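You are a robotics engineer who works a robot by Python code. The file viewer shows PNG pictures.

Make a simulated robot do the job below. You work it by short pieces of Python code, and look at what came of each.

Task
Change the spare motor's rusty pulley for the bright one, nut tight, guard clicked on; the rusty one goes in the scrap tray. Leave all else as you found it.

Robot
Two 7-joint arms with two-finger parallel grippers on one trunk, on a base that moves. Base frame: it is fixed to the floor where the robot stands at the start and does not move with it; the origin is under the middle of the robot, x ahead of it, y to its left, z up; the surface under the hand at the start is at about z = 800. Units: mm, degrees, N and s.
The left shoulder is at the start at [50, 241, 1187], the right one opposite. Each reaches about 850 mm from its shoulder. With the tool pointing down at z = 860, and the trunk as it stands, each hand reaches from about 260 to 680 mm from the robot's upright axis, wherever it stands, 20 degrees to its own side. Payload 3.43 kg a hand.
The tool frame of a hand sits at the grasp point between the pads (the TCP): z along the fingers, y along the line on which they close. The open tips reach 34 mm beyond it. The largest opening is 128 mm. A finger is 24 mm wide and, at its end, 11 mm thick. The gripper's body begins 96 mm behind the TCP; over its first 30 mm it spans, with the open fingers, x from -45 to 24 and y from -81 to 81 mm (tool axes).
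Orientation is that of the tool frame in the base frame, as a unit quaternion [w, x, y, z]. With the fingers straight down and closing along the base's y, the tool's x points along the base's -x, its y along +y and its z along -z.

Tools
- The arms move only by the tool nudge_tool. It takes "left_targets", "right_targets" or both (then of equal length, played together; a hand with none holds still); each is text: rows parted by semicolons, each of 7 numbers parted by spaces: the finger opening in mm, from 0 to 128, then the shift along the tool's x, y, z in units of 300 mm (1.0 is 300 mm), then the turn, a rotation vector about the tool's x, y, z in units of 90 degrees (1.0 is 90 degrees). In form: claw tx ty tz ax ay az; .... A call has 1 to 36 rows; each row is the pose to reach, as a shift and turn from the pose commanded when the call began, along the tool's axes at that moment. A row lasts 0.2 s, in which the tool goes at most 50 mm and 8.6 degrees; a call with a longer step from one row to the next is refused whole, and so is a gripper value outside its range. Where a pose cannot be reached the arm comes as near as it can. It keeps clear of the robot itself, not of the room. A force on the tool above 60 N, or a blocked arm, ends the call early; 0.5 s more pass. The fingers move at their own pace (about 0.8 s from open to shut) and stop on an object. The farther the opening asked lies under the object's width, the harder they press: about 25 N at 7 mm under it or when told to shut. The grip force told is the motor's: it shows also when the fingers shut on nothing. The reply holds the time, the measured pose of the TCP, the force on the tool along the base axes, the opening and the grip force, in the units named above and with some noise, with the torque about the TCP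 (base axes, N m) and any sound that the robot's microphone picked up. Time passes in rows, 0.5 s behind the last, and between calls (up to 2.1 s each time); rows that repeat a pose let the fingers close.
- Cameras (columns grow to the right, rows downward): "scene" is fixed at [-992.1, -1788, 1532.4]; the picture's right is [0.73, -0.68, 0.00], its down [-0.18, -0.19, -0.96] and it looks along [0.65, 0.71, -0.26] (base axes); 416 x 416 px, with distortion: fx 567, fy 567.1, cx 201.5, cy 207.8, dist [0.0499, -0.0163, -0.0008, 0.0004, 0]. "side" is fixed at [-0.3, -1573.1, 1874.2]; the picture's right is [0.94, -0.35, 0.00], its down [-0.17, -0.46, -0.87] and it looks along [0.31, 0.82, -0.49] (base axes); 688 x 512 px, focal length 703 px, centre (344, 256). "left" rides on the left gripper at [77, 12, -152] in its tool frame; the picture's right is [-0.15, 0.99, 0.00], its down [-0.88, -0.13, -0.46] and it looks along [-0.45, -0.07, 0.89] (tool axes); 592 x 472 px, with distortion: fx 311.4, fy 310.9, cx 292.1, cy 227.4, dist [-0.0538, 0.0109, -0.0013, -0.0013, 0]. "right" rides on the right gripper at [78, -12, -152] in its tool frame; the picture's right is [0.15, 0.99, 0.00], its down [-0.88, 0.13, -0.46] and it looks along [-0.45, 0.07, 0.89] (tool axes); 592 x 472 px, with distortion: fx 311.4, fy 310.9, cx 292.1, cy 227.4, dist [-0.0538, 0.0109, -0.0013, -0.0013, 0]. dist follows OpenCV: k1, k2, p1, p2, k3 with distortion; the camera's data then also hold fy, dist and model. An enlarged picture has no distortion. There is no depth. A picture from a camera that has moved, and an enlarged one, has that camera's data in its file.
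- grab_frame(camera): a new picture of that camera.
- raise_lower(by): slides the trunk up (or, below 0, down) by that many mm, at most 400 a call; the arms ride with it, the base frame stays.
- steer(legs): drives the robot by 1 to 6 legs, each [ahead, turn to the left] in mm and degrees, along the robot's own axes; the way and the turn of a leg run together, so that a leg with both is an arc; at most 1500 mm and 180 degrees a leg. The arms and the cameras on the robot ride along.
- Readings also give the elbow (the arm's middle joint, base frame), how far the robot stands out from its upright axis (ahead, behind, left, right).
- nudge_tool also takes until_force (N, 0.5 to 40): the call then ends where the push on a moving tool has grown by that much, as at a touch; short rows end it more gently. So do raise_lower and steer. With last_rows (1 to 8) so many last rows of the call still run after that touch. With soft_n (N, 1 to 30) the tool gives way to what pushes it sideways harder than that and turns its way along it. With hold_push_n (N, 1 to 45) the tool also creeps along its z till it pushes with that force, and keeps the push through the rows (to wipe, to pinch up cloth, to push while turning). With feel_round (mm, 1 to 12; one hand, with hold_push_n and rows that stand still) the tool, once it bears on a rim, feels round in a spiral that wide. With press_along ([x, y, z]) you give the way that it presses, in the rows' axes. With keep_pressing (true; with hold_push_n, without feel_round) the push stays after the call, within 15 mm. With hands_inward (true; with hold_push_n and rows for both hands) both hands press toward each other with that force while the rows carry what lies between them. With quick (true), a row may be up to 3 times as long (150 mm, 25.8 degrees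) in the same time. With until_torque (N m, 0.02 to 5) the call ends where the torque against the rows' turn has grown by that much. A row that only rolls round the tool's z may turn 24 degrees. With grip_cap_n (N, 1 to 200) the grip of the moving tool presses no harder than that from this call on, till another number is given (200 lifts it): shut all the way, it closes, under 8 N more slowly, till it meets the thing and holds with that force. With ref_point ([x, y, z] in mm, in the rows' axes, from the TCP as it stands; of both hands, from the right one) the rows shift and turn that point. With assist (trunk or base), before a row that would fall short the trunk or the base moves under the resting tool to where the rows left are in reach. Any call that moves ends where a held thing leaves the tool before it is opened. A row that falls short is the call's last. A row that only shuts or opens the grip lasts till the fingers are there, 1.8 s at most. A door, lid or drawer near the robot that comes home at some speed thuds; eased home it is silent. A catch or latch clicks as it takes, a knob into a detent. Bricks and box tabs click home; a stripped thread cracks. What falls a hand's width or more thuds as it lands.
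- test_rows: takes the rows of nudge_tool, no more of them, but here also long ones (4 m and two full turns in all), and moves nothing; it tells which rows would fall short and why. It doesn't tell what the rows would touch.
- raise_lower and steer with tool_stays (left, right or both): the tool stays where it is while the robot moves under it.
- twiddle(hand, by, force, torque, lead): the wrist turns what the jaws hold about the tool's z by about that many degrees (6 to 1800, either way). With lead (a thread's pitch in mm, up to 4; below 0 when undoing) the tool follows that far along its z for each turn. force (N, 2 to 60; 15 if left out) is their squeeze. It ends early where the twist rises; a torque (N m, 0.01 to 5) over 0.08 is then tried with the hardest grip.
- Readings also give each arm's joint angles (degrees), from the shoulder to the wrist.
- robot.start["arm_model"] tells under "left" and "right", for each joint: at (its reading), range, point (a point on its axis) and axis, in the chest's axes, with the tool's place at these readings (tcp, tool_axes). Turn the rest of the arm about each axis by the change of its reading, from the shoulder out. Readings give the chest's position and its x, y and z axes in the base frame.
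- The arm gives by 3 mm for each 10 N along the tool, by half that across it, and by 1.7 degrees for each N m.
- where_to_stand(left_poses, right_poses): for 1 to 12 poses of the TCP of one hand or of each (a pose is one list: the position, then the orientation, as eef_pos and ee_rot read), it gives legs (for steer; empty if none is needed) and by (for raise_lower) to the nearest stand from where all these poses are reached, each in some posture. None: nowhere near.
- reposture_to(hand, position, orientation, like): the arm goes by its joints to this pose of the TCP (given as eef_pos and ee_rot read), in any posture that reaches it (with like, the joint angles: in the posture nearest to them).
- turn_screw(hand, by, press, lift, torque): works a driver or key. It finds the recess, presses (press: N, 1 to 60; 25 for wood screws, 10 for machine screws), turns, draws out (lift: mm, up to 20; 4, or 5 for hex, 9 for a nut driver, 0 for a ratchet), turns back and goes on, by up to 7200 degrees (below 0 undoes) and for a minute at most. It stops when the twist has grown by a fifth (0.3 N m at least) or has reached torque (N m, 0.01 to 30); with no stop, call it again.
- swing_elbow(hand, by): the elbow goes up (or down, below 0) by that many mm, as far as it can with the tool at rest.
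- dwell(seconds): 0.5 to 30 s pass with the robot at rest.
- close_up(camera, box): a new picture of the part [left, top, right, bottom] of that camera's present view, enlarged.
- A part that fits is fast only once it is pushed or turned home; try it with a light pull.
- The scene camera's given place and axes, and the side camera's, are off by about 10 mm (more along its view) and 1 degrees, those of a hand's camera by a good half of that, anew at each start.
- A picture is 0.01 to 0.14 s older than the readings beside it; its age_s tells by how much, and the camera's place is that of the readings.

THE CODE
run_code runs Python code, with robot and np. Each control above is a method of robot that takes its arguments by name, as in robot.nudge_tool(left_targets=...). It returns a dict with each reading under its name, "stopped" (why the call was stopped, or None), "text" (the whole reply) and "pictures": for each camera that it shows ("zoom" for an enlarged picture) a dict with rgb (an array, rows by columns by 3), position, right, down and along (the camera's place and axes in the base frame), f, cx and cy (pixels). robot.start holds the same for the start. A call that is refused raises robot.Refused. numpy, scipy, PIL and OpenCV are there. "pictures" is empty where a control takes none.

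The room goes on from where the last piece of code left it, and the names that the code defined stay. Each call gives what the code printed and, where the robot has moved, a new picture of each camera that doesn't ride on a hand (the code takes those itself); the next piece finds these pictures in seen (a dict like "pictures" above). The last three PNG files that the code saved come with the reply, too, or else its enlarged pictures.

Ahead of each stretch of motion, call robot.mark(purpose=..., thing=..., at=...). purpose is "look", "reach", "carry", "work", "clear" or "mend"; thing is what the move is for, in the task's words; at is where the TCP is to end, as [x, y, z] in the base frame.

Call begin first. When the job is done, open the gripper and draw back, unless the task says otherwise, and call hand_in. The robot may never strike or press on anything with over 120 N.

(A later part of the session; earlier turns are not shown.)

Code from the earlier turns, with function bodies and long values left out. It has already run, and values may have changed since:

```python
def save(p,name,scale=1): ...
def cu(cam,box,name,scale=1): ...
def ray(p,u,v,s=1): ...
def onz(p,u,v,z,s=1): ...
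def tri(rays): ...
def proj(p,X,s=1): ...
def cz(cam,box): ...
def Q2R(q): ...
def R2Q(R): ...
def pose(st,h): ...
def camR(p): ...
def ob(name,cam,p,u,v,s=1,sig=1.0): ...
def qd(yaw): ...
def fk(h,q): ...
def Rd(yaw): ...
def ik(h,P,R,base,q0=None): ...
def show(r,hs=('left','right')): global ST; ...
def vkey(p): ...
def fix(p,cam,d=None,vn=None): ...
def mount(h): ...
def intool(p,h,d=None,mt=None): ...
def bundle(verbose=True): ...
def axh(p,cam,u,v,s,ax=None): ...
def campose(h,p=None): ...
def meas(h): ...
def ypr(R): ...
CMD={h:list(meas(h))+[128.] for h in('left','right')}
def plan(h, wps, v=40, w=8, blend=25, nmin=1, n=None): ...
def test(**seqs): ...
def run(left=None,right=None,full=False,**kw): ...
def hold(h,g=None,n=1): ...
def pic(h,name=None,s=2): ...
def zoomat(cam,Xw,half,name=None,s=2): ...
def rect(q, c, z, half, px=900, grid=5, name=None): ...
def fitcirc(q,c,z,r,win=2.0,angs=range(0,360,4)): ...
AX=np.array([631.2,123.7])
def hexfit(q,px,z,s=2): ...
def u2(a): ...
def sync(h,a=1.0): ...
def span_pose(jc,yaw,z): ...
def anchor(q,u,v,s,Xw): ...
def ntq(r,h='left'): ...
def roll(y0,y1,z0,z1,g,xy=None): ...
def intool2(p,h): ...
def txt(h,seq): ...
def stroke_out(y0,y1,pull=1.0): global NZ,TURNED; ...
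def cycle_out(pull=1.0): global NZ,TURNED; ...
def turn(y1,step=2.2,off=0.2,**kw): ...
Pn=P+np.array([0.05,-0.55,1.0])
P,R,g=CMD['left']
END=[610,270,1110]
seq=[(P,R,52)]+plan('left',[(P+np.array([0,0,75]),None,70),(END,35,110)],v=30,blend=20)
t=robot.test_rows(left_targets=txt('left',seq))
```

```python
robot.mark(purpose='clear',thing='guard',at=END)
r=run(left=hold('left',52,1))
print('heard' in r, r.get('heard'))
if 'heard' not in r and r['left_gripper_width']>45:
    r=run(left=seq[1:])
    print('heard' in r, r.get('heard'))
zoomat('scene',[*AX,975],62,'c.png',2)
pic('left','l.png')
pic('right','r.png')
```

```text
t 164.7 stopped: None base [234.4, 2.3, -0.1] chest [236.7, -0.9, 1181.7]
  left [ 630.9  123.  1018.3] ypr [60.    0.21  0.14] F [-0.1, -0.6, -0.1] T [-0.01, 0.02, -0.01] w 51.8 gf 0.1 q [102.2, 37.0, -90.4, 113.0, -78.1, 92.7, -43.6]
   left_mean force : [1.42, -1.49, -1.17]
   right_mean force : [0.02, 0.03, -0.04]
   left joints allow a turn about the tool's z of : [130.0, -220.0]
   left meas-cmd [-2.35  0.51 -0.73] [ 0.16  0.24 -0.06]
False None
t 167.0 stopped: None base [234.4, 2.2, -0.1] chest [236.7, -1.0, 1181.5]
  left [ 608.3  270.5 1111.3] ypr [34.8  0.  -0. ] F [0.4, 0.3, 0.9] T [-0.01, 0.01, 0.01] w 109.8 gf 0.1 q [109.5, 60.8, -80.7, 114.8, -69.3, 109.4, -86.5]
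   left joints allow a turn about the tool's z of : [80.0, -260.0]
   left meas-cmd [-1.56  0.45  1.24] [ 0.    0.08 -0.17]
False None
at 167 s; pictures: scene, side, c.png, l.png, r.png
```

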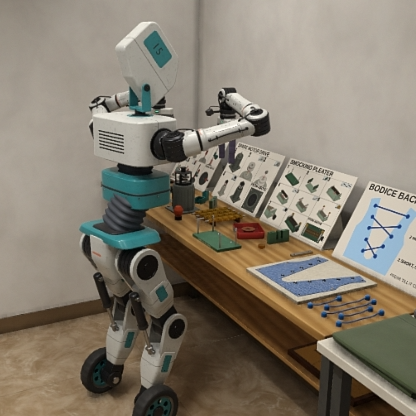

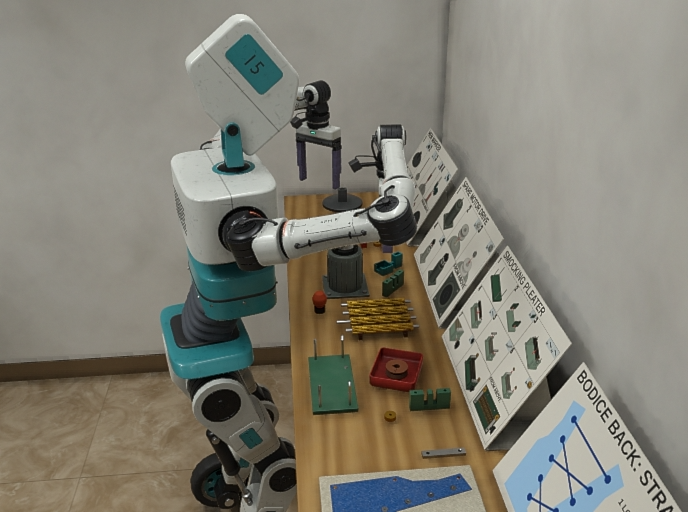

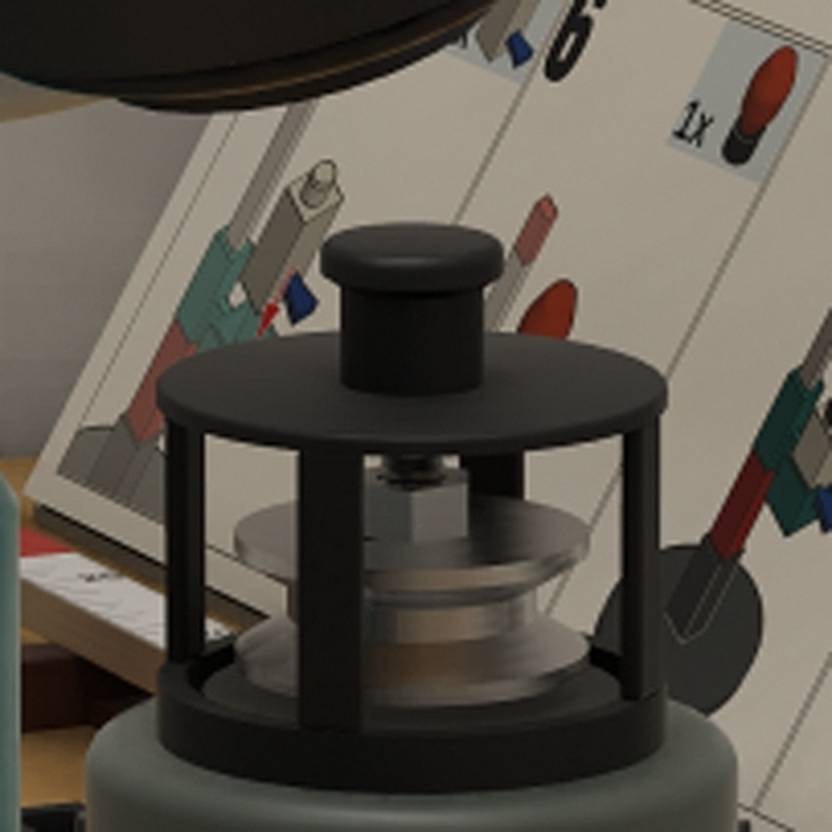

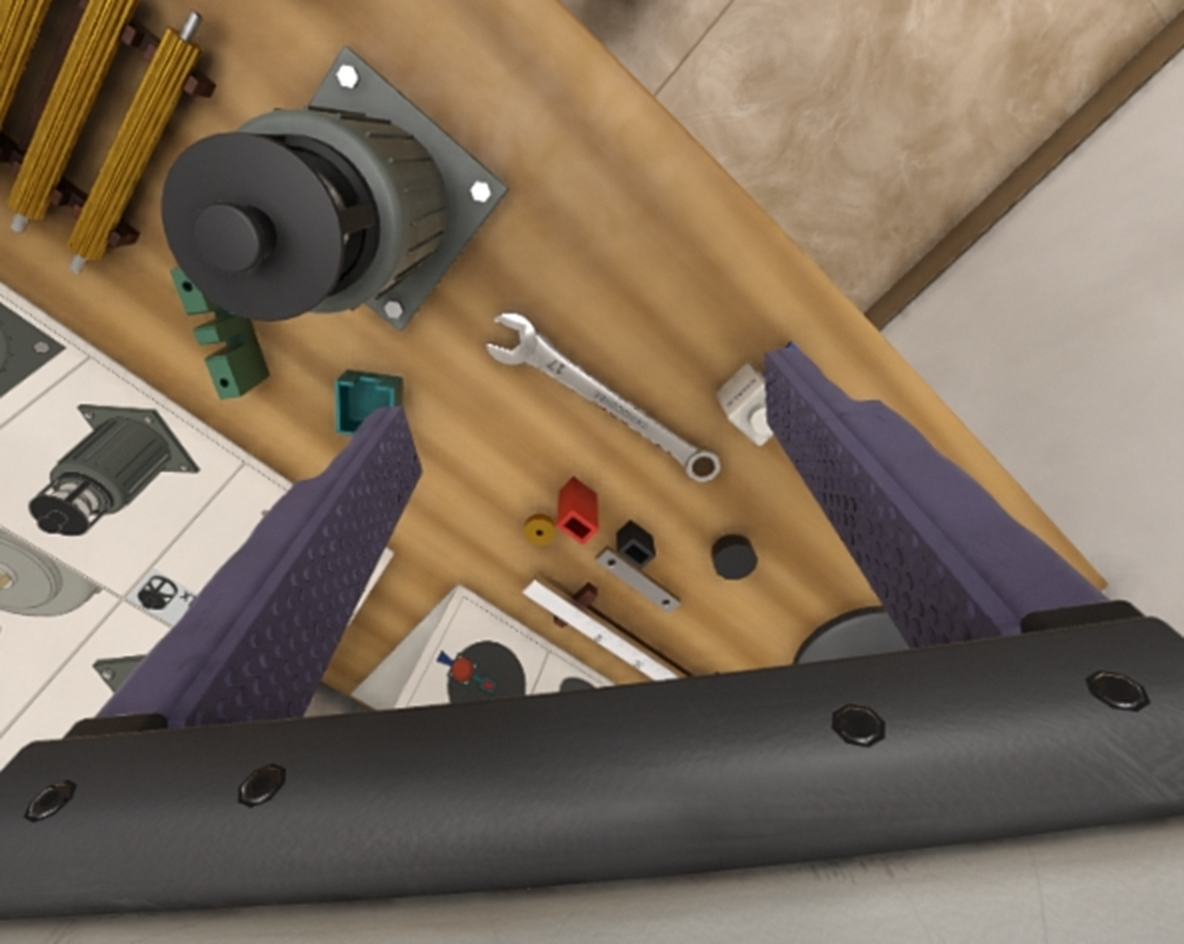

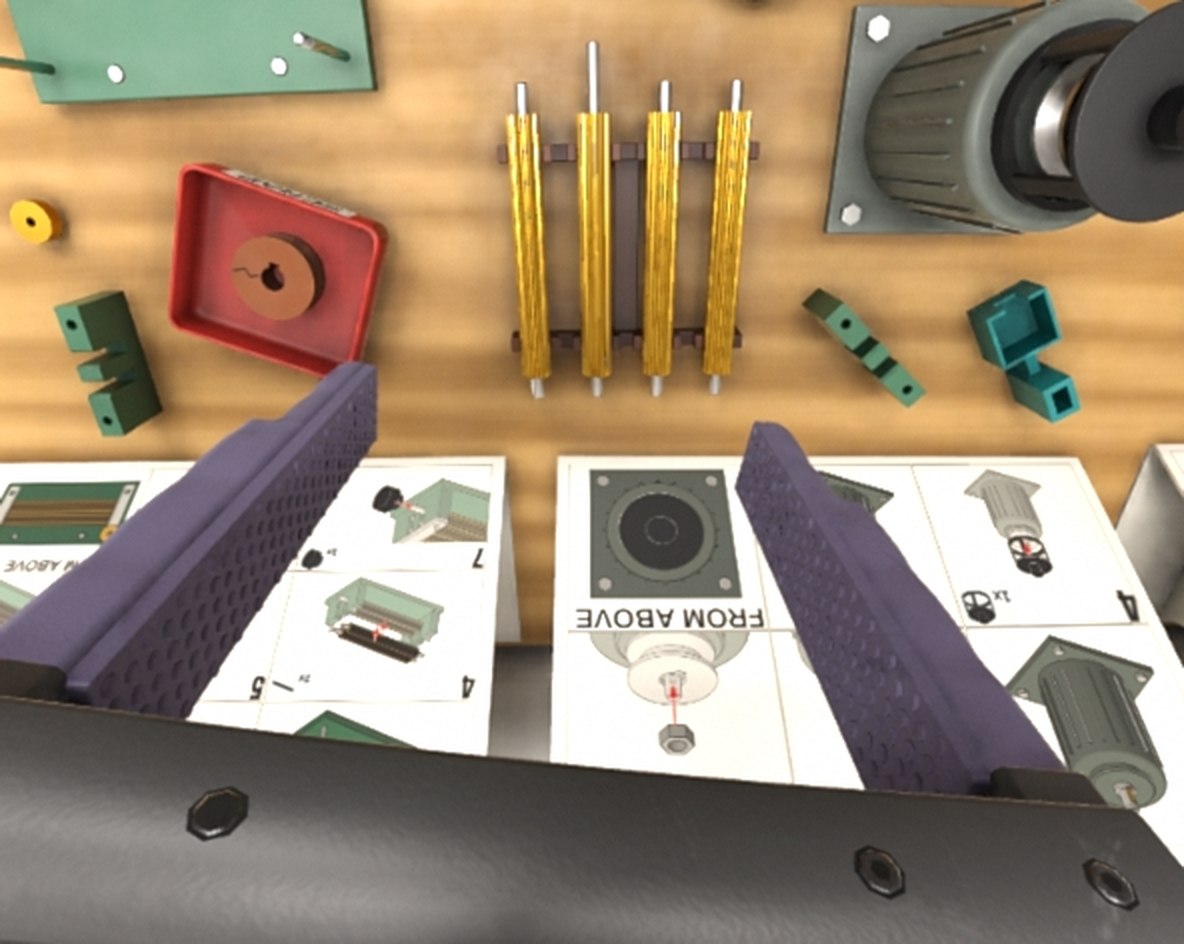

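```python
from PIL import Image
def pair(cam,box,s,name):
    a=robot.start['pictures'][cam]['rgb']; b=pic(cam)['rgb']
    l,t,r_,bo=box
    im=np.concatenate([a[t:bo,l:r_],b[t:bo,l:r_]],1)
    Image.fromarray(im.astype(np.uint8)).resize((im.shape[1]*s,im.shape[0]*s),Image.LANCZOS).save(name)
pair('side',(270,120,590,512),3,'cmp_side.png')
pair('scene',(140,130,416,350),3,'cmp_scene.png')
```

```text
at 167 s; pictures: cmp_side.png, cmp_scene.png
```

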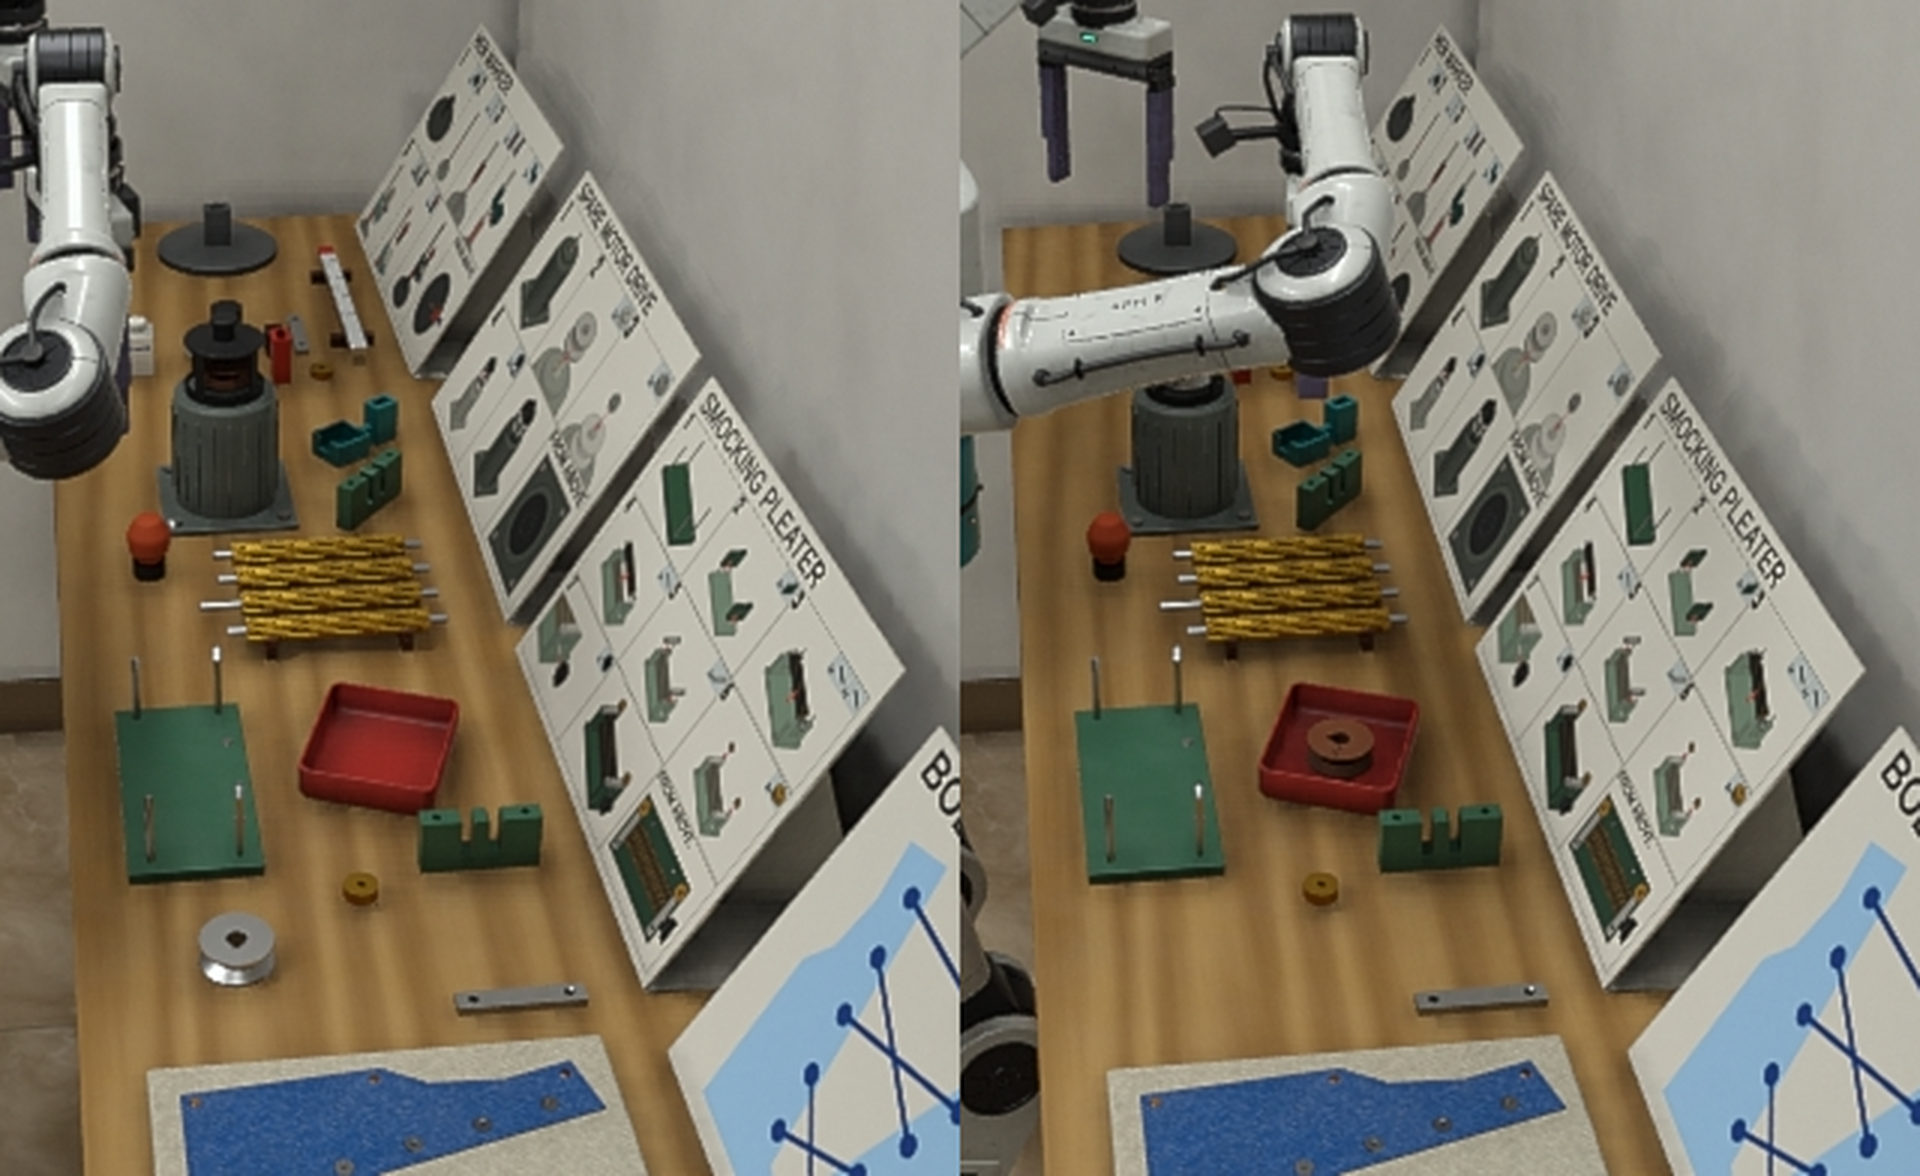

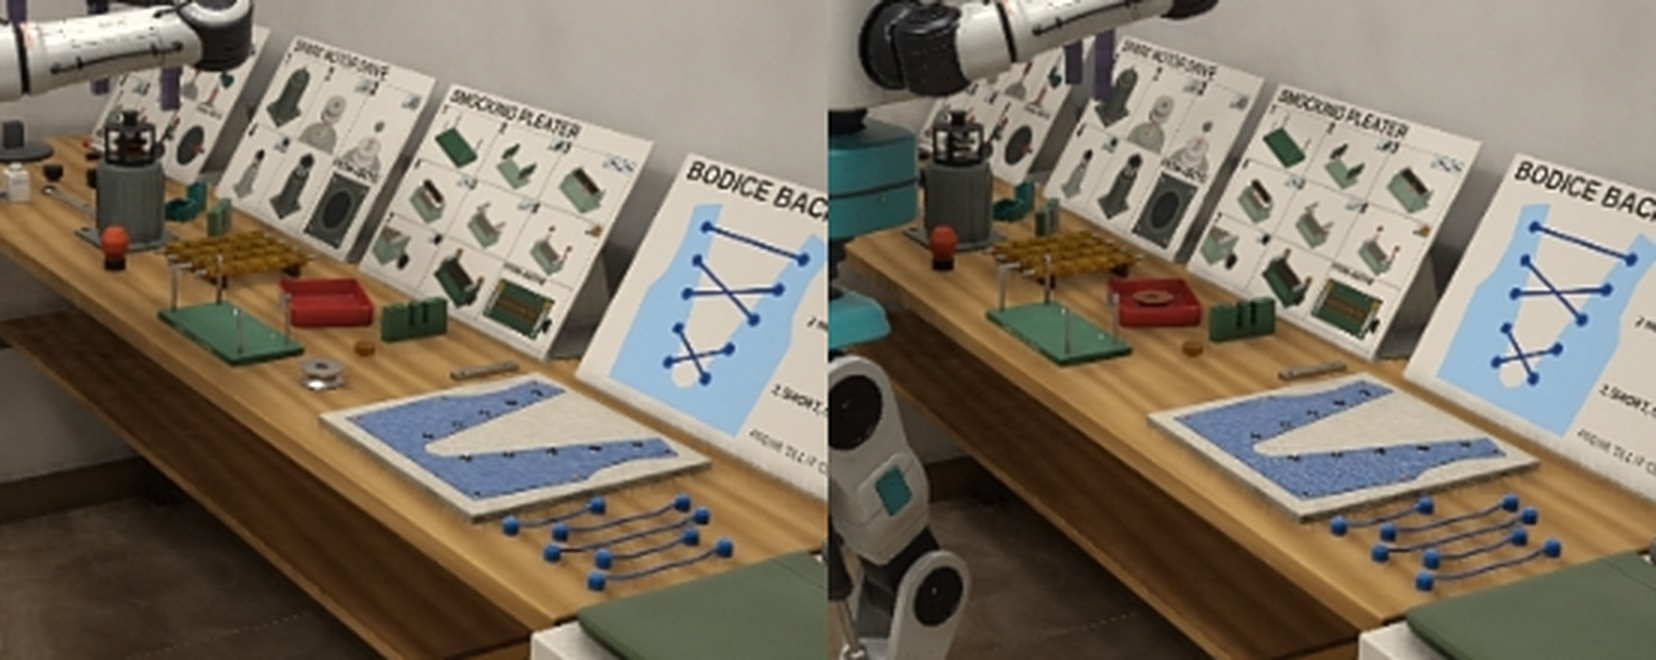

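Request:
hand_in()

```text
Handed in.
```

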